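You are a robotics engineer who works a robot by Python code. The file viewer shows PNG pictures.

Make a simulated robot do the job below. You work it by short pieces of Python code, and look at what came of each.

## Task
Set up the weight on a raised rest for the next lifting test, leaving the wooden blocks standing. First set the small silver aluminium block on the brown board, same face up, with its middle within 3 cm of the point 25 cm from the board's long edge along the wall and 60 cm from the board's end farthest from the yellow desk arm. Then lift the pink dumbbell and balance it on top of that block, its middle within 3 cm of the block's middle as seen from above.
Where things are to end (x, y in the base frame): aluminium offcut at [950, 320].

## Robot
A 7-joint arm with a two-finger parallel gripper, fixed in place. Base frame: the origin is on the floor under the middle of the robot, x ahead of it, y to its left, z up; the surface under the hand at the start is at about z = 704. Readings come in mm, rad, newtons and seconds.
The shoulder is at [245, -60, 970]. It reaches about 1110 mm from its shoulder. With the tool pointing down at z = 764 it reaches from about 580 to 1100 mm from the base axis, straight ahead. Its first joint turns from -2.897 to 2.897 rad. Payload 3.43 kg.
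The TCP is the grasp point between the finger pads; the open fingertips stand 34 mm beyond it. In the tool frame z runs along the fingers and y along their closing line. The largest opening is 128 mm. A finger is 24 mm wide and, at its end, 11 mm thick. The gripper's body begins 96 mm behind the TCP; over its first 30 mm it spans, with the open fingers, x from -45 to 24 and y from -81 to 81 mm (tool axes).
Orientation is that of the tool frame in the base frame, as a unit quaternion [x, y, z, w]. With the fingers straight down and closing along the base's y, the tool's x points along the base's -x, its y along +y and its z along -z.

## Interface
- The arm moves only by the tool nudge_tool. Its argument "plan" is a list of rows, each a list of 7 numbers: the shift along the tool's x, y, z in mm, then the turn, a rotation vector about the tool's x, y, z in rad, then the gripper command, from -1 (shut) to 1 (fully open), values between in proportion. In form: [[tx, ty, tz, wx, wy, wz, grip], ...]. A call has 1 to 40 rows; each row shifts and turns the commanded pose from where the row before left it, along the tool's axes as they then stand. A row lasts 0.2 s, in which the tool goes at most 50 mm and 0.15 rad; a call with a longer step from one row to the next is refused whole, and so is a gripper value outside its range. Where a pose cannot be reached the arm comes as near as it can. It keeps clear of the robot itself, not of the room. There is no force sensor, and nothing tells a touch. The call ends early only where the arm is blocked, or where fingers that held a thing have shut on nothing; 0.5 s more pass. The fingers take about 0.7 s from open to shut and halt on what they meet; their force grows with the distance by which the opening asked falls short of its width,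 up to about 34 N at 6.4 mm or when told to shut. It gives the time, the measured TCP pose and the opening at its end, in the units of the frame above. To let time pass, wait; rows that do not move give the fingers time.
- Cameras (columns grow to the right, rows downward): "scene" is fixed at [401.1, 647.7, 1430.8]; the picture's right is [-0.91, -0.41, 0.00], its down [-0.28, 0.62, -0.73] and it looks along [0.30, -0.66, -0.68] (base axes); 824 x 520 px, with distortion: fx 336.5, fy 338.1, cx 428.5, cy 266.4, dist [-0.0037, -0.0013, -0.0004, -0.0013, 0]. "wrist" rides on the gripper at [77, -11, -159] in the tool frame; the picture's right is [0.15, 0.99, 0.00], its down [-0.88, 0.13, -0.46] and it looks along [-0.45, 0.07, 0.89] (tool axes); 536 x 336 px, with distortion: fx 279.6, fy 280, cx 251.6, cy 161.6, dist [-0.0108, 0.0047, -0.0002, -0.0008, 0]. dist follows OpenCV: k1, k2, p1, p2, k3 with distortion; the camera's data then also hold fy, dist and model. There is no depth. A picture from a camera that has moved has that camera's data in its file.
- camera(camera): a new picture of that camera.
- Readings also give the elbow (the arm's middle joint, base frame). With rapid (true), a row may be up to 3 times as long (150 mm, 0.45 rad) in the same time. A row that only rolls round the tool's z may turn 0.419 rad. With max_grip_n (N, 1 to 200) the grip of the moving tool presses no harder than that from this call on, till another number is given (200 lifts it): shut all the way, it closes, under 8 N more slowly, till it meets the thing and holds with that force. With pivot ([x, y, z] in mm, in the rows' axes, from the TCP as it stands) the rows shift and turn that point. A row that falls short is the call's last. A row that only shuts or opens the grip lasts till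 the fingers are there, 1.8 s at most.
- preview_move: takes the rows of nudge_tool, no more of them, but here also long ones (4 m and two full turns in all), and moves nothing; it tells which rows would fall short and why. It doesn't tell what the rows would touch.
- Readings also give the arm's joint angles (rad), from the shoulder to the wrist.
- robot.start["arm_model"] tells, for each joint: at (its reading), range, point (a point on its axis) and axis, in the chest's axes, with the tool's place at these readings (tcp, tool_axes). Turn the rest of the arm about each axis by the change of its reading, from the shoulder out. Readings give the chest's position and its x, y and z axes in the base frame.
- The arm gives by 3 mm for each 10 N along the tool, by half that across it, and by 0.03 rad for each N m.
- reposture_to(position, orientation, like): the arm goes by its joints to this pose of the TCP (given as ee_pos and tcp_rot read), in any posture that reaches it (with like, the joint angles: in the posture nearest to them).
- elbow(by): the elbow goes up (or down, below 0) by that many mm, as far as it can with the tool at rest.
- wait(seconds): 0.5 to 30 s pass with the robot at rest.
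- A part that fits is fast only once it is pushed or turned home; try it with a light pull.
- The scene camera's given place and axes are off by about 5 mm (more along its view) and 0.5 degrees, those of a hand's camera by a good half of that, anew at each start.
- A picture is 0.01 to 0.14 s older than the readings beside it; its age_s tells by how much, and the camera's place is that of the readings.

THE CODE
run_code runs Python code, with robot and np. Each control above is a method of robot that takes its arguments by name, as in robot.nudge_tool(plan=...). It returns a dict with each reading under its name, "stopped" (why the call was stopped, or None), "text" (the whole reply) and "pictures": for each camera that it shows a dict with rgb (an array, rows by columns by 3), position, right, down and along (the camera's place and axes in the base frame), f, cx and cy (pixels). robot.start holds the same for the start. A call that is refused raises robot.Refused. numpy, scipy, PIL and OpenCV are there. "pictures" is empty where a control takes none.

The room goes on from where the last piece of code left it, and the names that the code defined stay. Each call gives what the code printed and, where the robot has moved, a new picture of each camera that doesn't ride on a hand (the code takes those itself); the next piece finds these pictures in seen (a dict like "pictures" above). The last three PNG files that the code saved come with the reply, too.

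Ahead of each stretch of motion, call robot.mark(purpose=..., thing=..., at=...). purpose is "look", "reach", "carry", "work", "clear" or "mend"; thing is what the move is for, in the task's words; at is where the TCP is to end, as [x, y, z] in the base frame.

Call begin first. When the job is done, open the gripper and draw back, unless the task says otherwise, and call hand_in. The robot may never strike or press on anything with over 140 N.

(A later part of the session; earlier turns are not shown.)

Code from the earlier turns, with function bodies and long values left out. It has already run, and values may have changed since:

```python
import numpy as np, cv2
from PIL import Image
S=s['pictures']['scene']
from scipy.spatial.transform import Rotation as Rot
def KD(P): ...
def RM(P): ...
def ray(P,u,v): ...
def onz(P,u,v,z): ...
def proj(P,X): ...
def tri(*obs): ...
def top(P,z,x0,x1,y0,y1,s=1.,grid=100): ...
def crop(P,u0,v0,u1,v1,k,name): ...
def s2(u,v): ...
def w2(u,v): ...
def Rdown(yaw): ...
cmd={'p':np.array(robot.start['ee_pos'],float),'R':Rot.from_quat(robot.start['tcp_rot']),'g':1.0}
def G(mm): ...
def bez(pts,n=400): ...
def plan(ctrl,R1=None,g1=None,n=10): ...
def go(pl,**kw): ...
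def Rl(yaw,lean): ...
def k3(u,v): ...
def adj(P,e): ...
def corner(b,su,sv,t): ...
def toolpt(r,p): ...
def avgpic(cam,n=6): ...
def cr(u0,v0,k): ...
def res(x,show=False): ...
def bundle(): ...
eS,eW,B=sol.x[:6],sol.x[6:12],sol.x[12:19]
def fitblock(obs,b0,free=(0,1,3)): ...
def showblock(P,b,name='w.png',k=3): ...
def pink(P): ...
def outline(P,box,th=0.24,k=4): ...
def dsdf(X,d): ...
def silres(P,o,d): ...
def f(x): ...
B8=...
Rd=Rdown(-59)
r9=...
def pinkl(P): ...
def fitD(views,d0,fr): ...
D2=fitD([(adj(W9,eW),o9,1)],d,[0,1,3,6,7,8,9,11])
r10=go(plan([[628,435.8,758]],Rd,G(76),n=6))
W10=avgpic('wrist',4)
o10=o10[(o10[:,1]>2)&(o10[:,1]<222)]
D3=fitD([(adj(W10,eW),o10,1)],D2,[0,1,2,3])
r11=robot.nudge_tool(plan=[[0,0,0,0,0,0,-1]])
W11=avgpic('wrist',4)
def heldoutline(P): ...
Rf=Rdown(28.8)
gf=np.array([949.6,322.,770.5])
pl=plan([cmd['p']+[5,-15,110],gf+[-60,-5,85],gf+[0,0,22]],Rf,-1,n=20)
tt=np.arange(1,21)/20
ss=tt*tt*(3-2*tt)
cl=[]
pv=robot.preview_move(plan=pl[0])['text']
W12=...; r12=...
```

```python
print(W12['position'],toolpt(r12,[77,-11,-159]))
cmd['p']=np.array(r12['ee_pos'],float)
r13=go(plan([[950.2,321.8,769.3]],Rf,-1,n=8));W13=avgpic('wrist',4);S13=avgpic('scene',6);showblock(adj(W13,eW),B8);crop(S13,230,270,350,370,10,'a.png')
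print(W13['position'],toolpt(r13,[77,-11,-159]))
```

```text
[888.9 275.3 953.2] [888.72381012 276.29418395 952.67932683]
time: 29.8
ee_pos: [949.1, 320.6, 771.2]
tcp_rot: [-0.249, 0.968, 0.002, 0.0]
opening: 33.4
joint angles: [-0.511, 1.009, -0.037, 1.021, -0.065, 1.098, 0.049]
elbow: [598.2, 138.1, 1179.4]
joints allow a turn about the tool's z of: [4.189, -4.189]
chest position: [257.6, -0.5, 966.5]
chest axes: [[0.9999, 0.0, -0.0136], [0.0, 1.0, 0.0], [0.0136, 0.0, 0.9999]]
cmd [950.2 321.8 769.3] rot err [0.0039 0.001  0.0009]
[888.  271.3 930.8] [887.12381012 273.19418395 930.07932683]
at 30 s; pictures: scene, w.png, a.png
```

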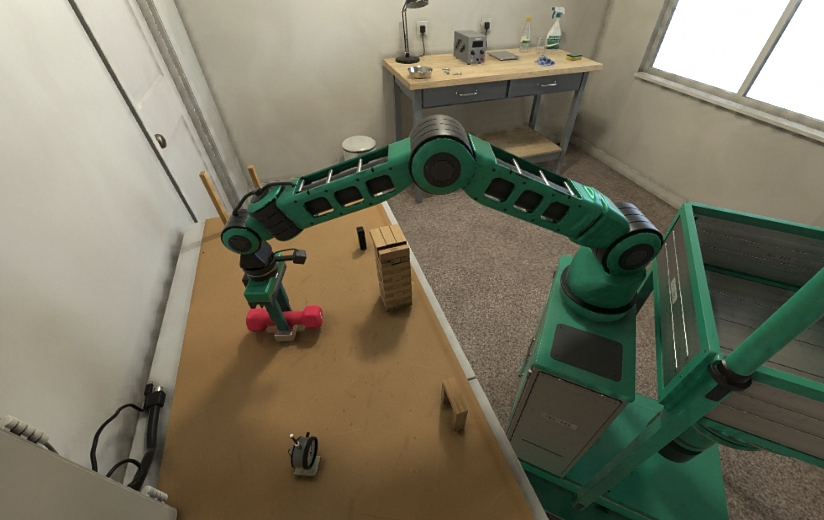

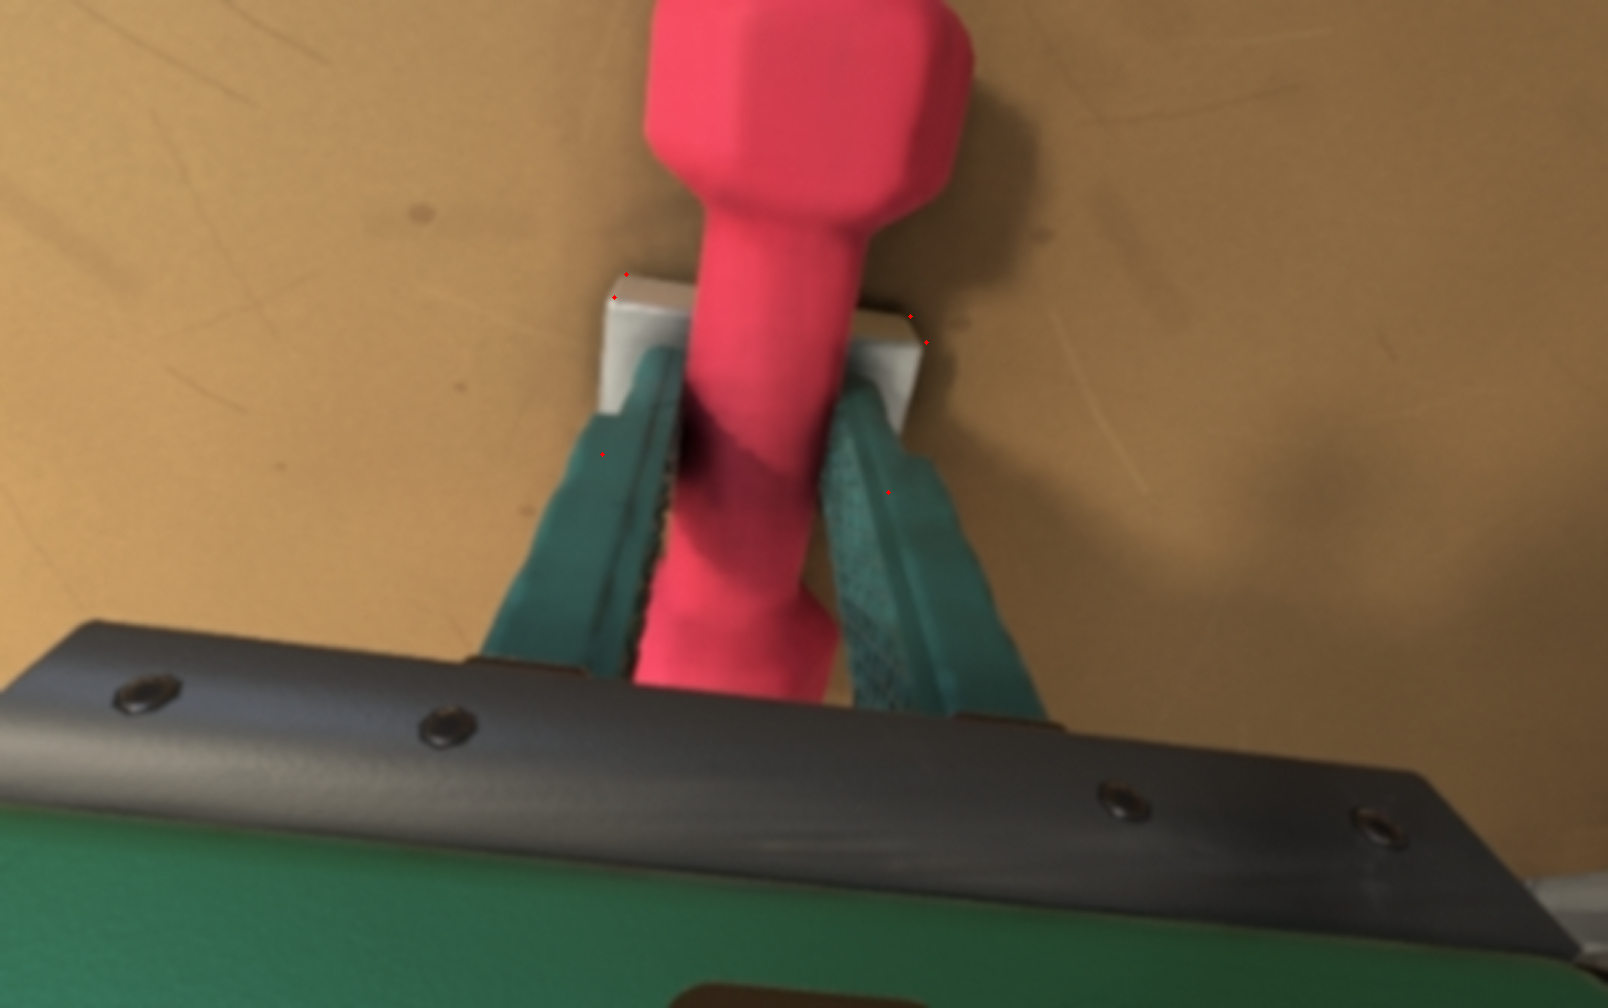

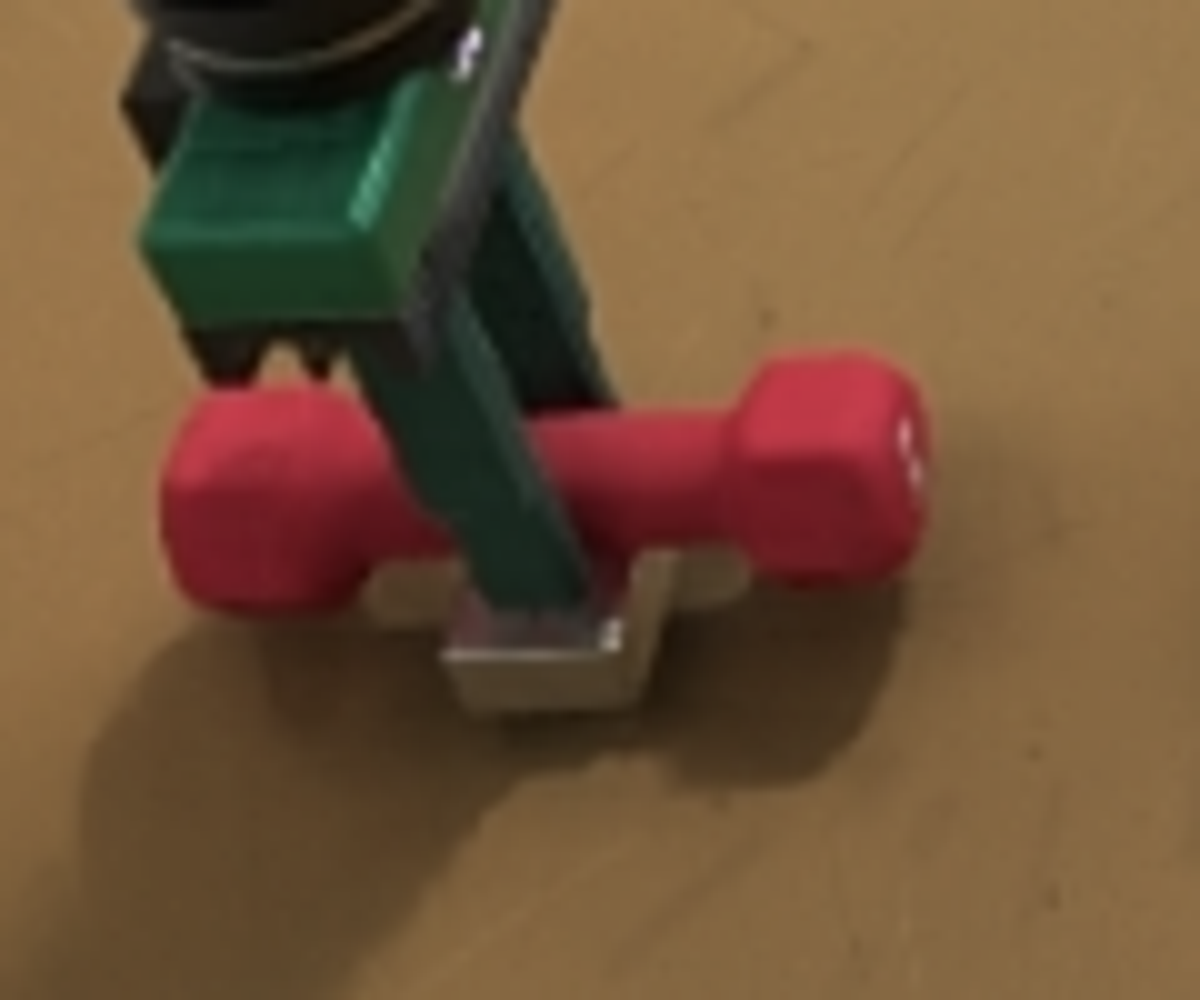

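```python
robot.mark(purpose='clear',thing='pink dumbbell',at=[949,321,771])
r14=robot.nudge_tool(plan=[[0,0,0,0,0,0,G(o)] for o in (29,32.2,35.4,38.6,42,46,50)]);cmd['g']=G(50);print(r14['text'])
def hpos(P):
    m=pink(P);out=[]
    for v in (30,90):
        w=np.clip((m[v-2:v+3,190:350].mean(0)-.1)/.2,0,1);out.append(round(float((w*np.arange(190,350)).sum()/w.sum()),2))
    return out
print(hpos(W13))
for i in range(5):
    W14=robot.camera(camera='wrist')['pictures']['wrist'];print(hpos(W14),W14['position'])
showblock(adj(W14,eW),B8);S14=avgpic('scene',4);crop(S14,230,270,350,370,10,'a.png')
```

```text
time: 31.8
ee_pos: [949.7, 320.1, 769.3]
tcp_rot: [-0.248, 0.969, 0.0, -0.001]
opening: 50.3
joint angles: [-0.515, 1.014, -0.04, 1.016, -0.063, 1.1, 0.047]
elbow: [603.2, 139.5, 1174.5]
joints allow a turn about the tool's z of: [4.189, -4.189]
chest position: [257.7, -0.5, 966.5]
chest axes: [[0.9999, 0.0, -0.0137], [0.0, 1.0, 0.0], [0.0137, 0.0, 0.9999]]
[268.98, 259.62]
[269.12, 259.89] [887.7 272.9 927.2]
[269.11, 259.87] [887.7 272.9 927.2]
[269.11, 259.87] [887.7 272.9 927.2]
[269.13, 259.86] [887.7 272.9 927.2]
[269.16, 259.85] [887.7 272.9 927.2]
at 32 s; pictures: scene, w.png, a.png
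```

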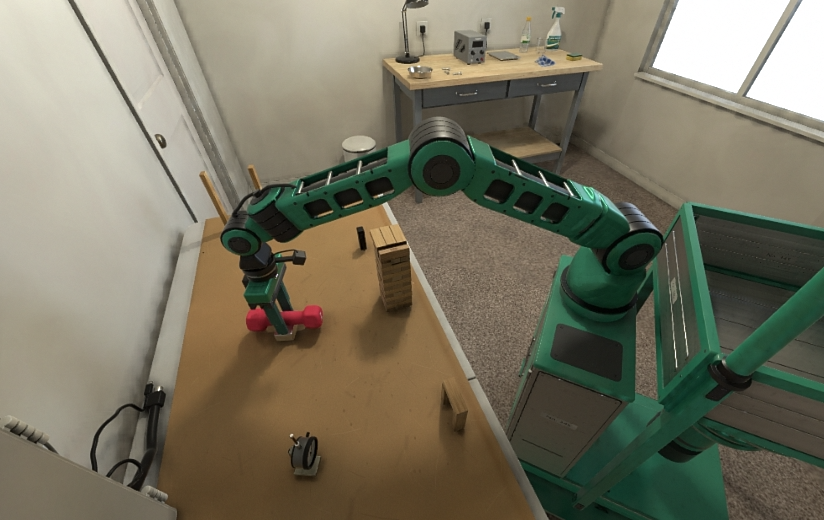

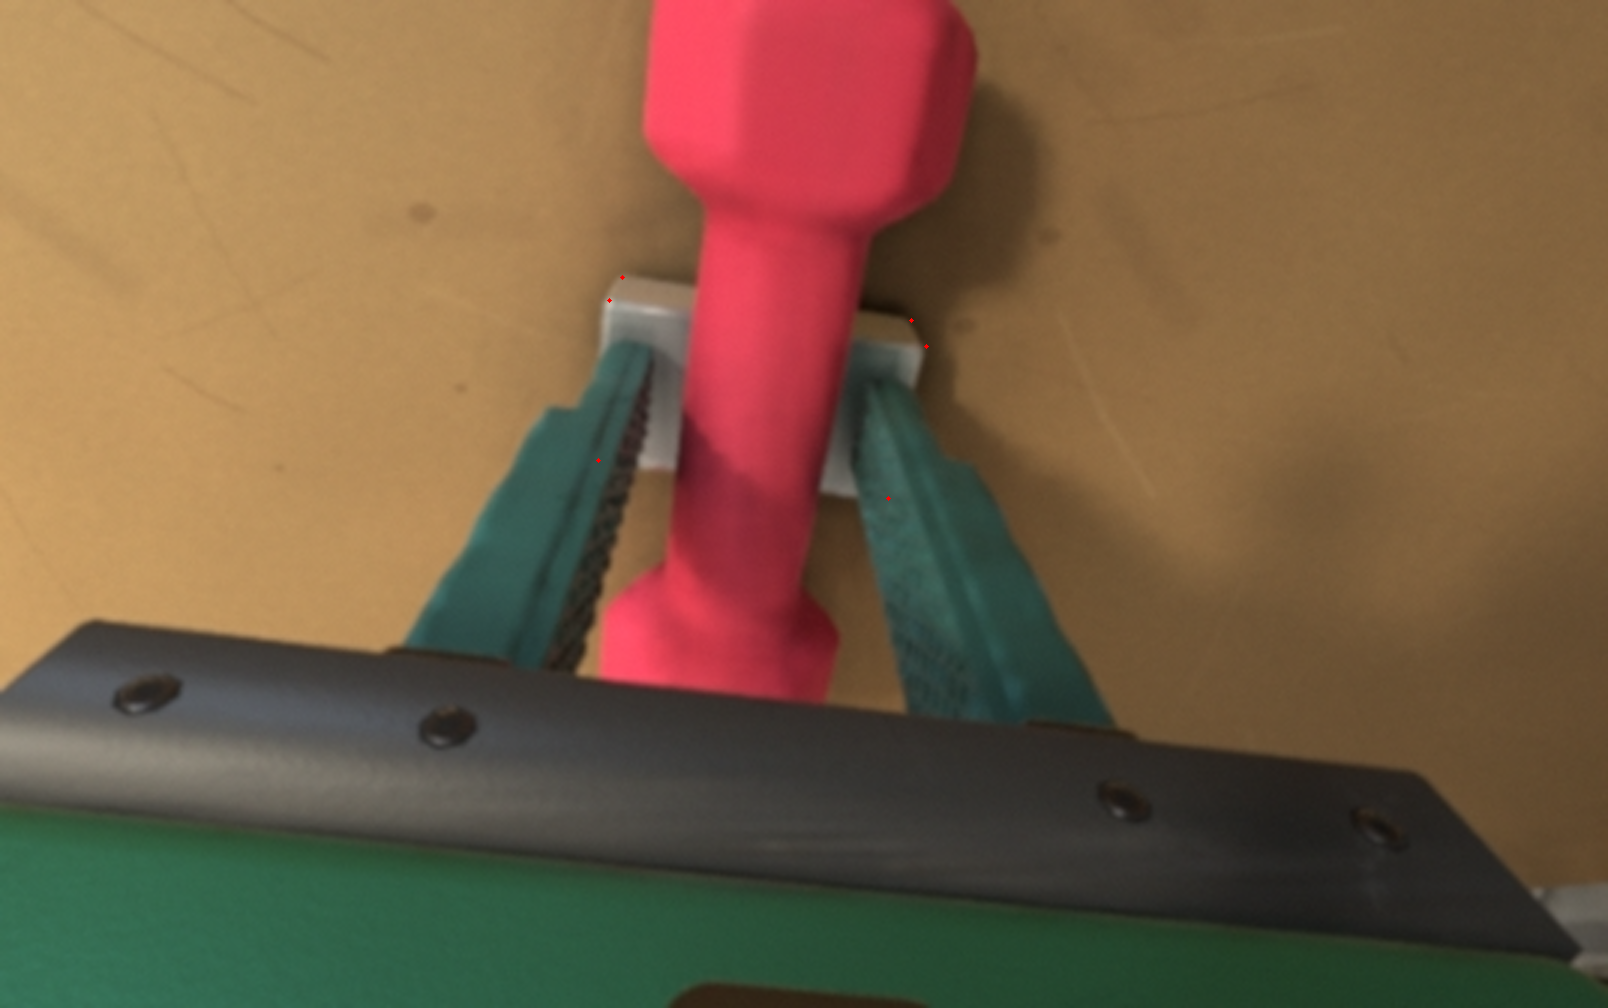

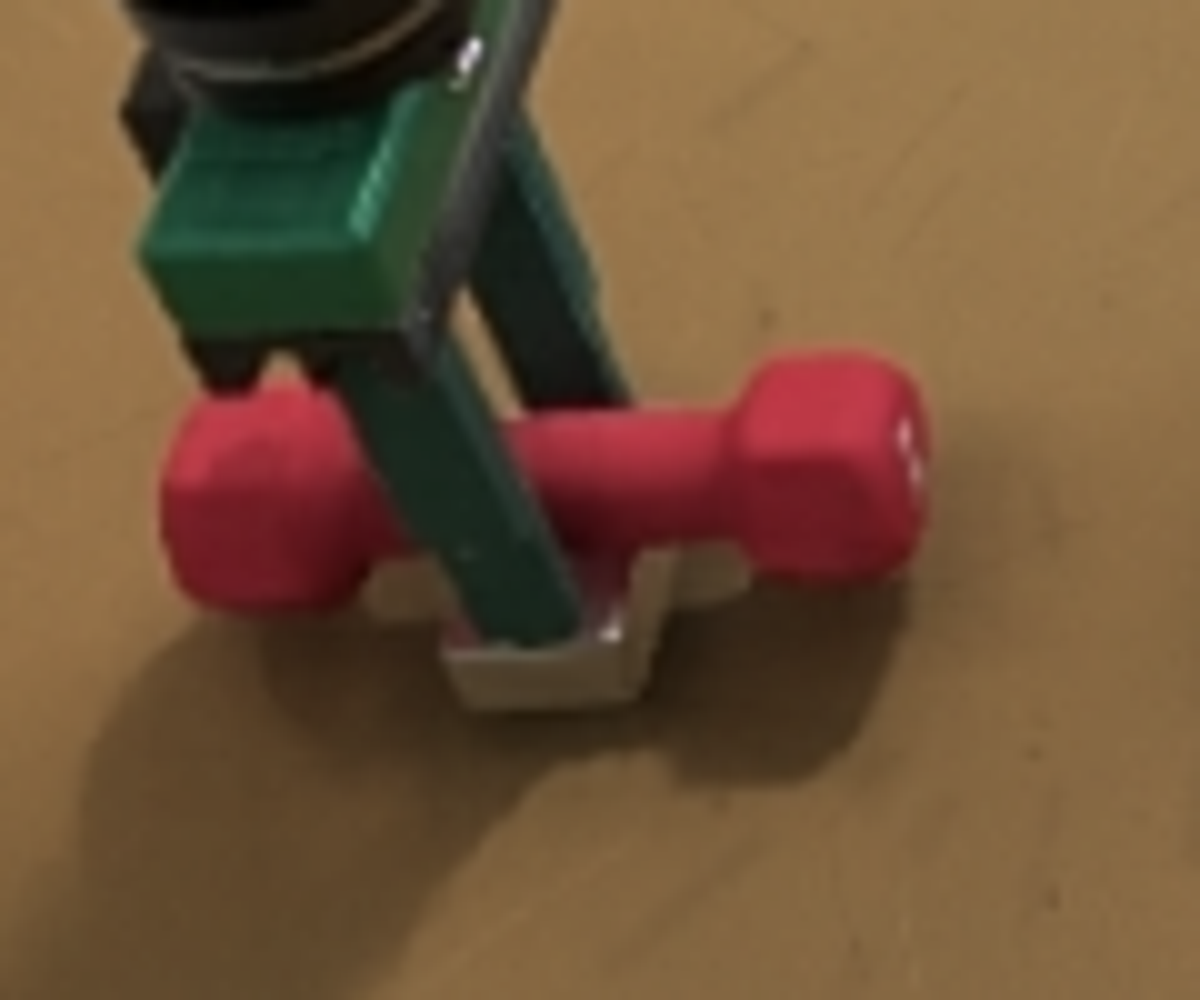

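```python
pl=plan([cmd['p']+[0,0,80],[925,308,900]],Rf,1.0,n=9)
pv=robot.preview_move(plan=pl[0])['text'];print(pv)
if 'every row' in pv:
    robot.mark(purpose='clear',thing='pink dumbbell',at=[925,308,900])
    r15=go(pl);Wa_=avgpic('wrist',2)
    robot.wait(seconds=4)
    W15=avgpic('wrist',3);S15=avgpic('scene',6)
    oa,ob=[outline(P,(190,0,330,222),th=.2) for P in (Wa_,W15)];print('drift px',ob.mean(0)-oa.mean(0))
    d=D2.copy();d[:4]=[950,321,750,28.8]
    DF=fitD([(adj(W15,eW),ob[::8],1),(adj(S15,eS),outline(S15,(235,300,335,345),th=.22)[::6],.3)],d,[0,1,2,3,4])
    showblock(adj(W15,eW),B8)
    Image.fromarray(np.hstack([S['rgb'][150:520,180:490],S15['rgb'][150:520,180:490]])).resize((1860,1110),Image.BICUBIC).save('a.png')
```

```text
every row is in reach
time: 33.9
ee_pos: [924.9, 306.0, 898.4]
tcp_rot: [-0.248, 0.969, 0.001, -0.001]
opening: 125.2
joint angles: [-0.511, 0.822, -0.033, 1.07, -0.065, 1.241, 0.049]
elbow: [559.9, 115.9, 1252.2]
joints allow a turn about the tool's z of: [4.363, -4.363]
chest position: [257.7, -0.5, 966.5]
chest axes: [[0.9999, 0.0, -0.0137], [0.0, 1.0, 0.0], [0.0137, 0.0, 0.9999]]
cmd [925. 308. 900.] rot err [ 0.0014  0.0024 -0.0015]
drift px [0.37588782 0.5734201 ]
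[948.8 319.2 749.5  28.9   0.3   0.   17.8  44.4  56.6  80.8  88.5  26.9  19.9] [np.float64(0.58), np.float64(2.36)]
at 38 s; pictures: scene, w.png, a.png
```

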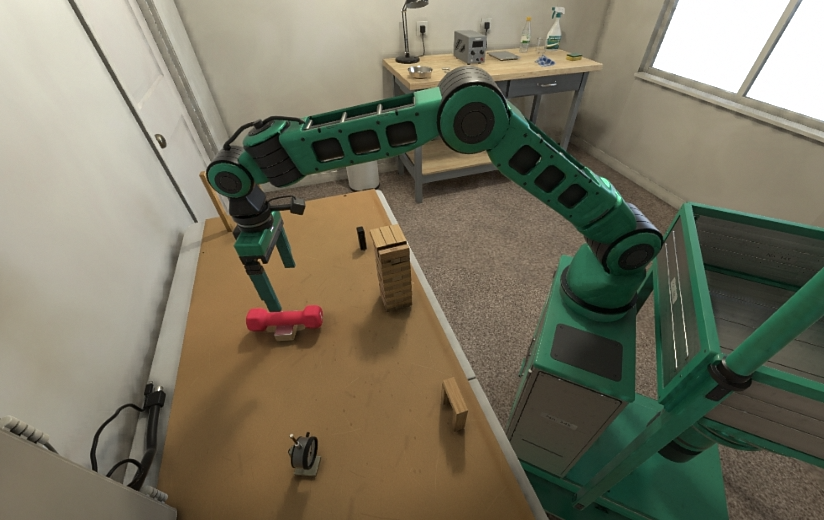

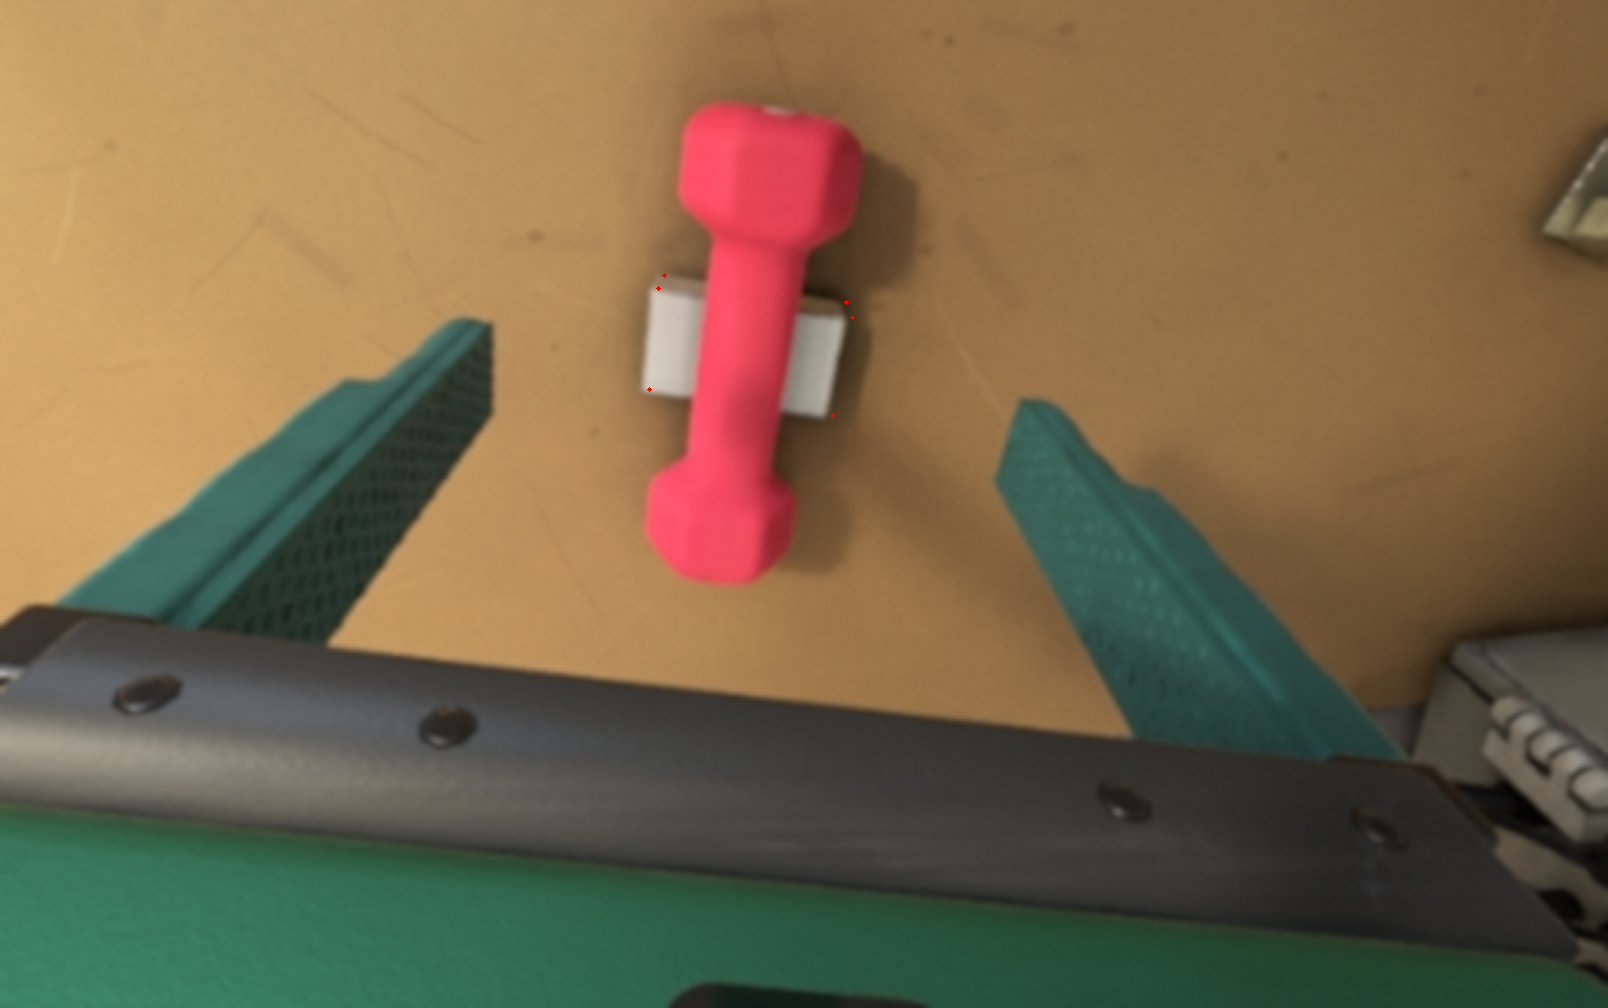

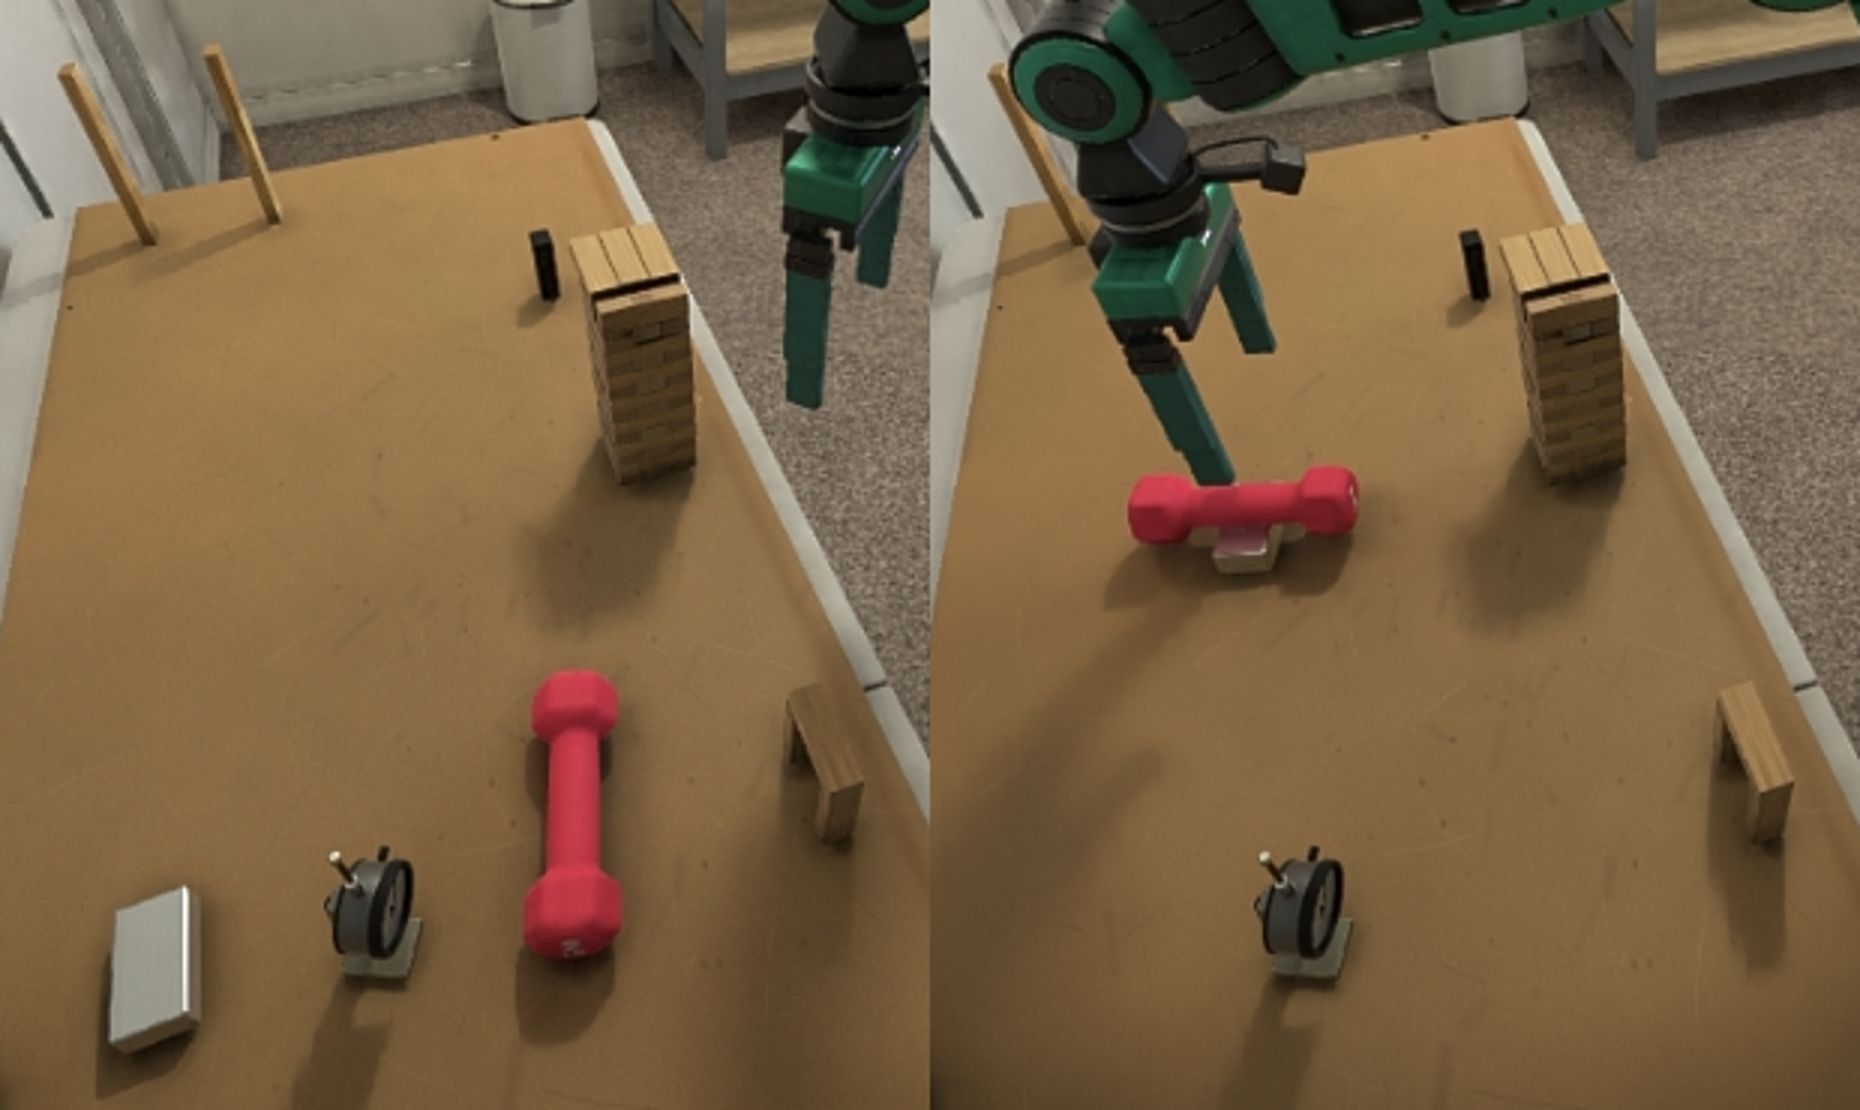

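```python
def cen(P):
    w=np.clip((pink(P)[300:335,304:330]-.15)/.15,0,1);v,u=np.mgrid[300:335,304:330];return np.array([(w*u).sum(),(w*v).sum()])/w.sum()
print([cen(P).round(2) for P in (S13,S14,S15,avgpic('scene',4))])
BF=fitblock([(adj(W15,eW),c,k3(*p)) for c,p in [((-1,-1,1),(651,289)),((-1,1,1),(642,392)),((1,-1,1),(846,317)),((1,1,1),(826,418))]],B8)
print('offset',(DF[:2]-BF[:2]).round(1))
```

```text
[array([312.31, 316.62]), array([312.3 , 316.49]), array([312.3 , 316.44]), array([312.3 , 316.46])]
block [951.6 320.6 709.5  28.8  76.4  41.9  22.8] res [ 0.2  0.4  0.1 -0.4 -0.3  0.5 -0.1 -0.6]
offset [-2.7 -1.4]
at 38 s; pictures: none, as the robot has not moved
```

Request:
hand_in()

```text
Handed in.
```

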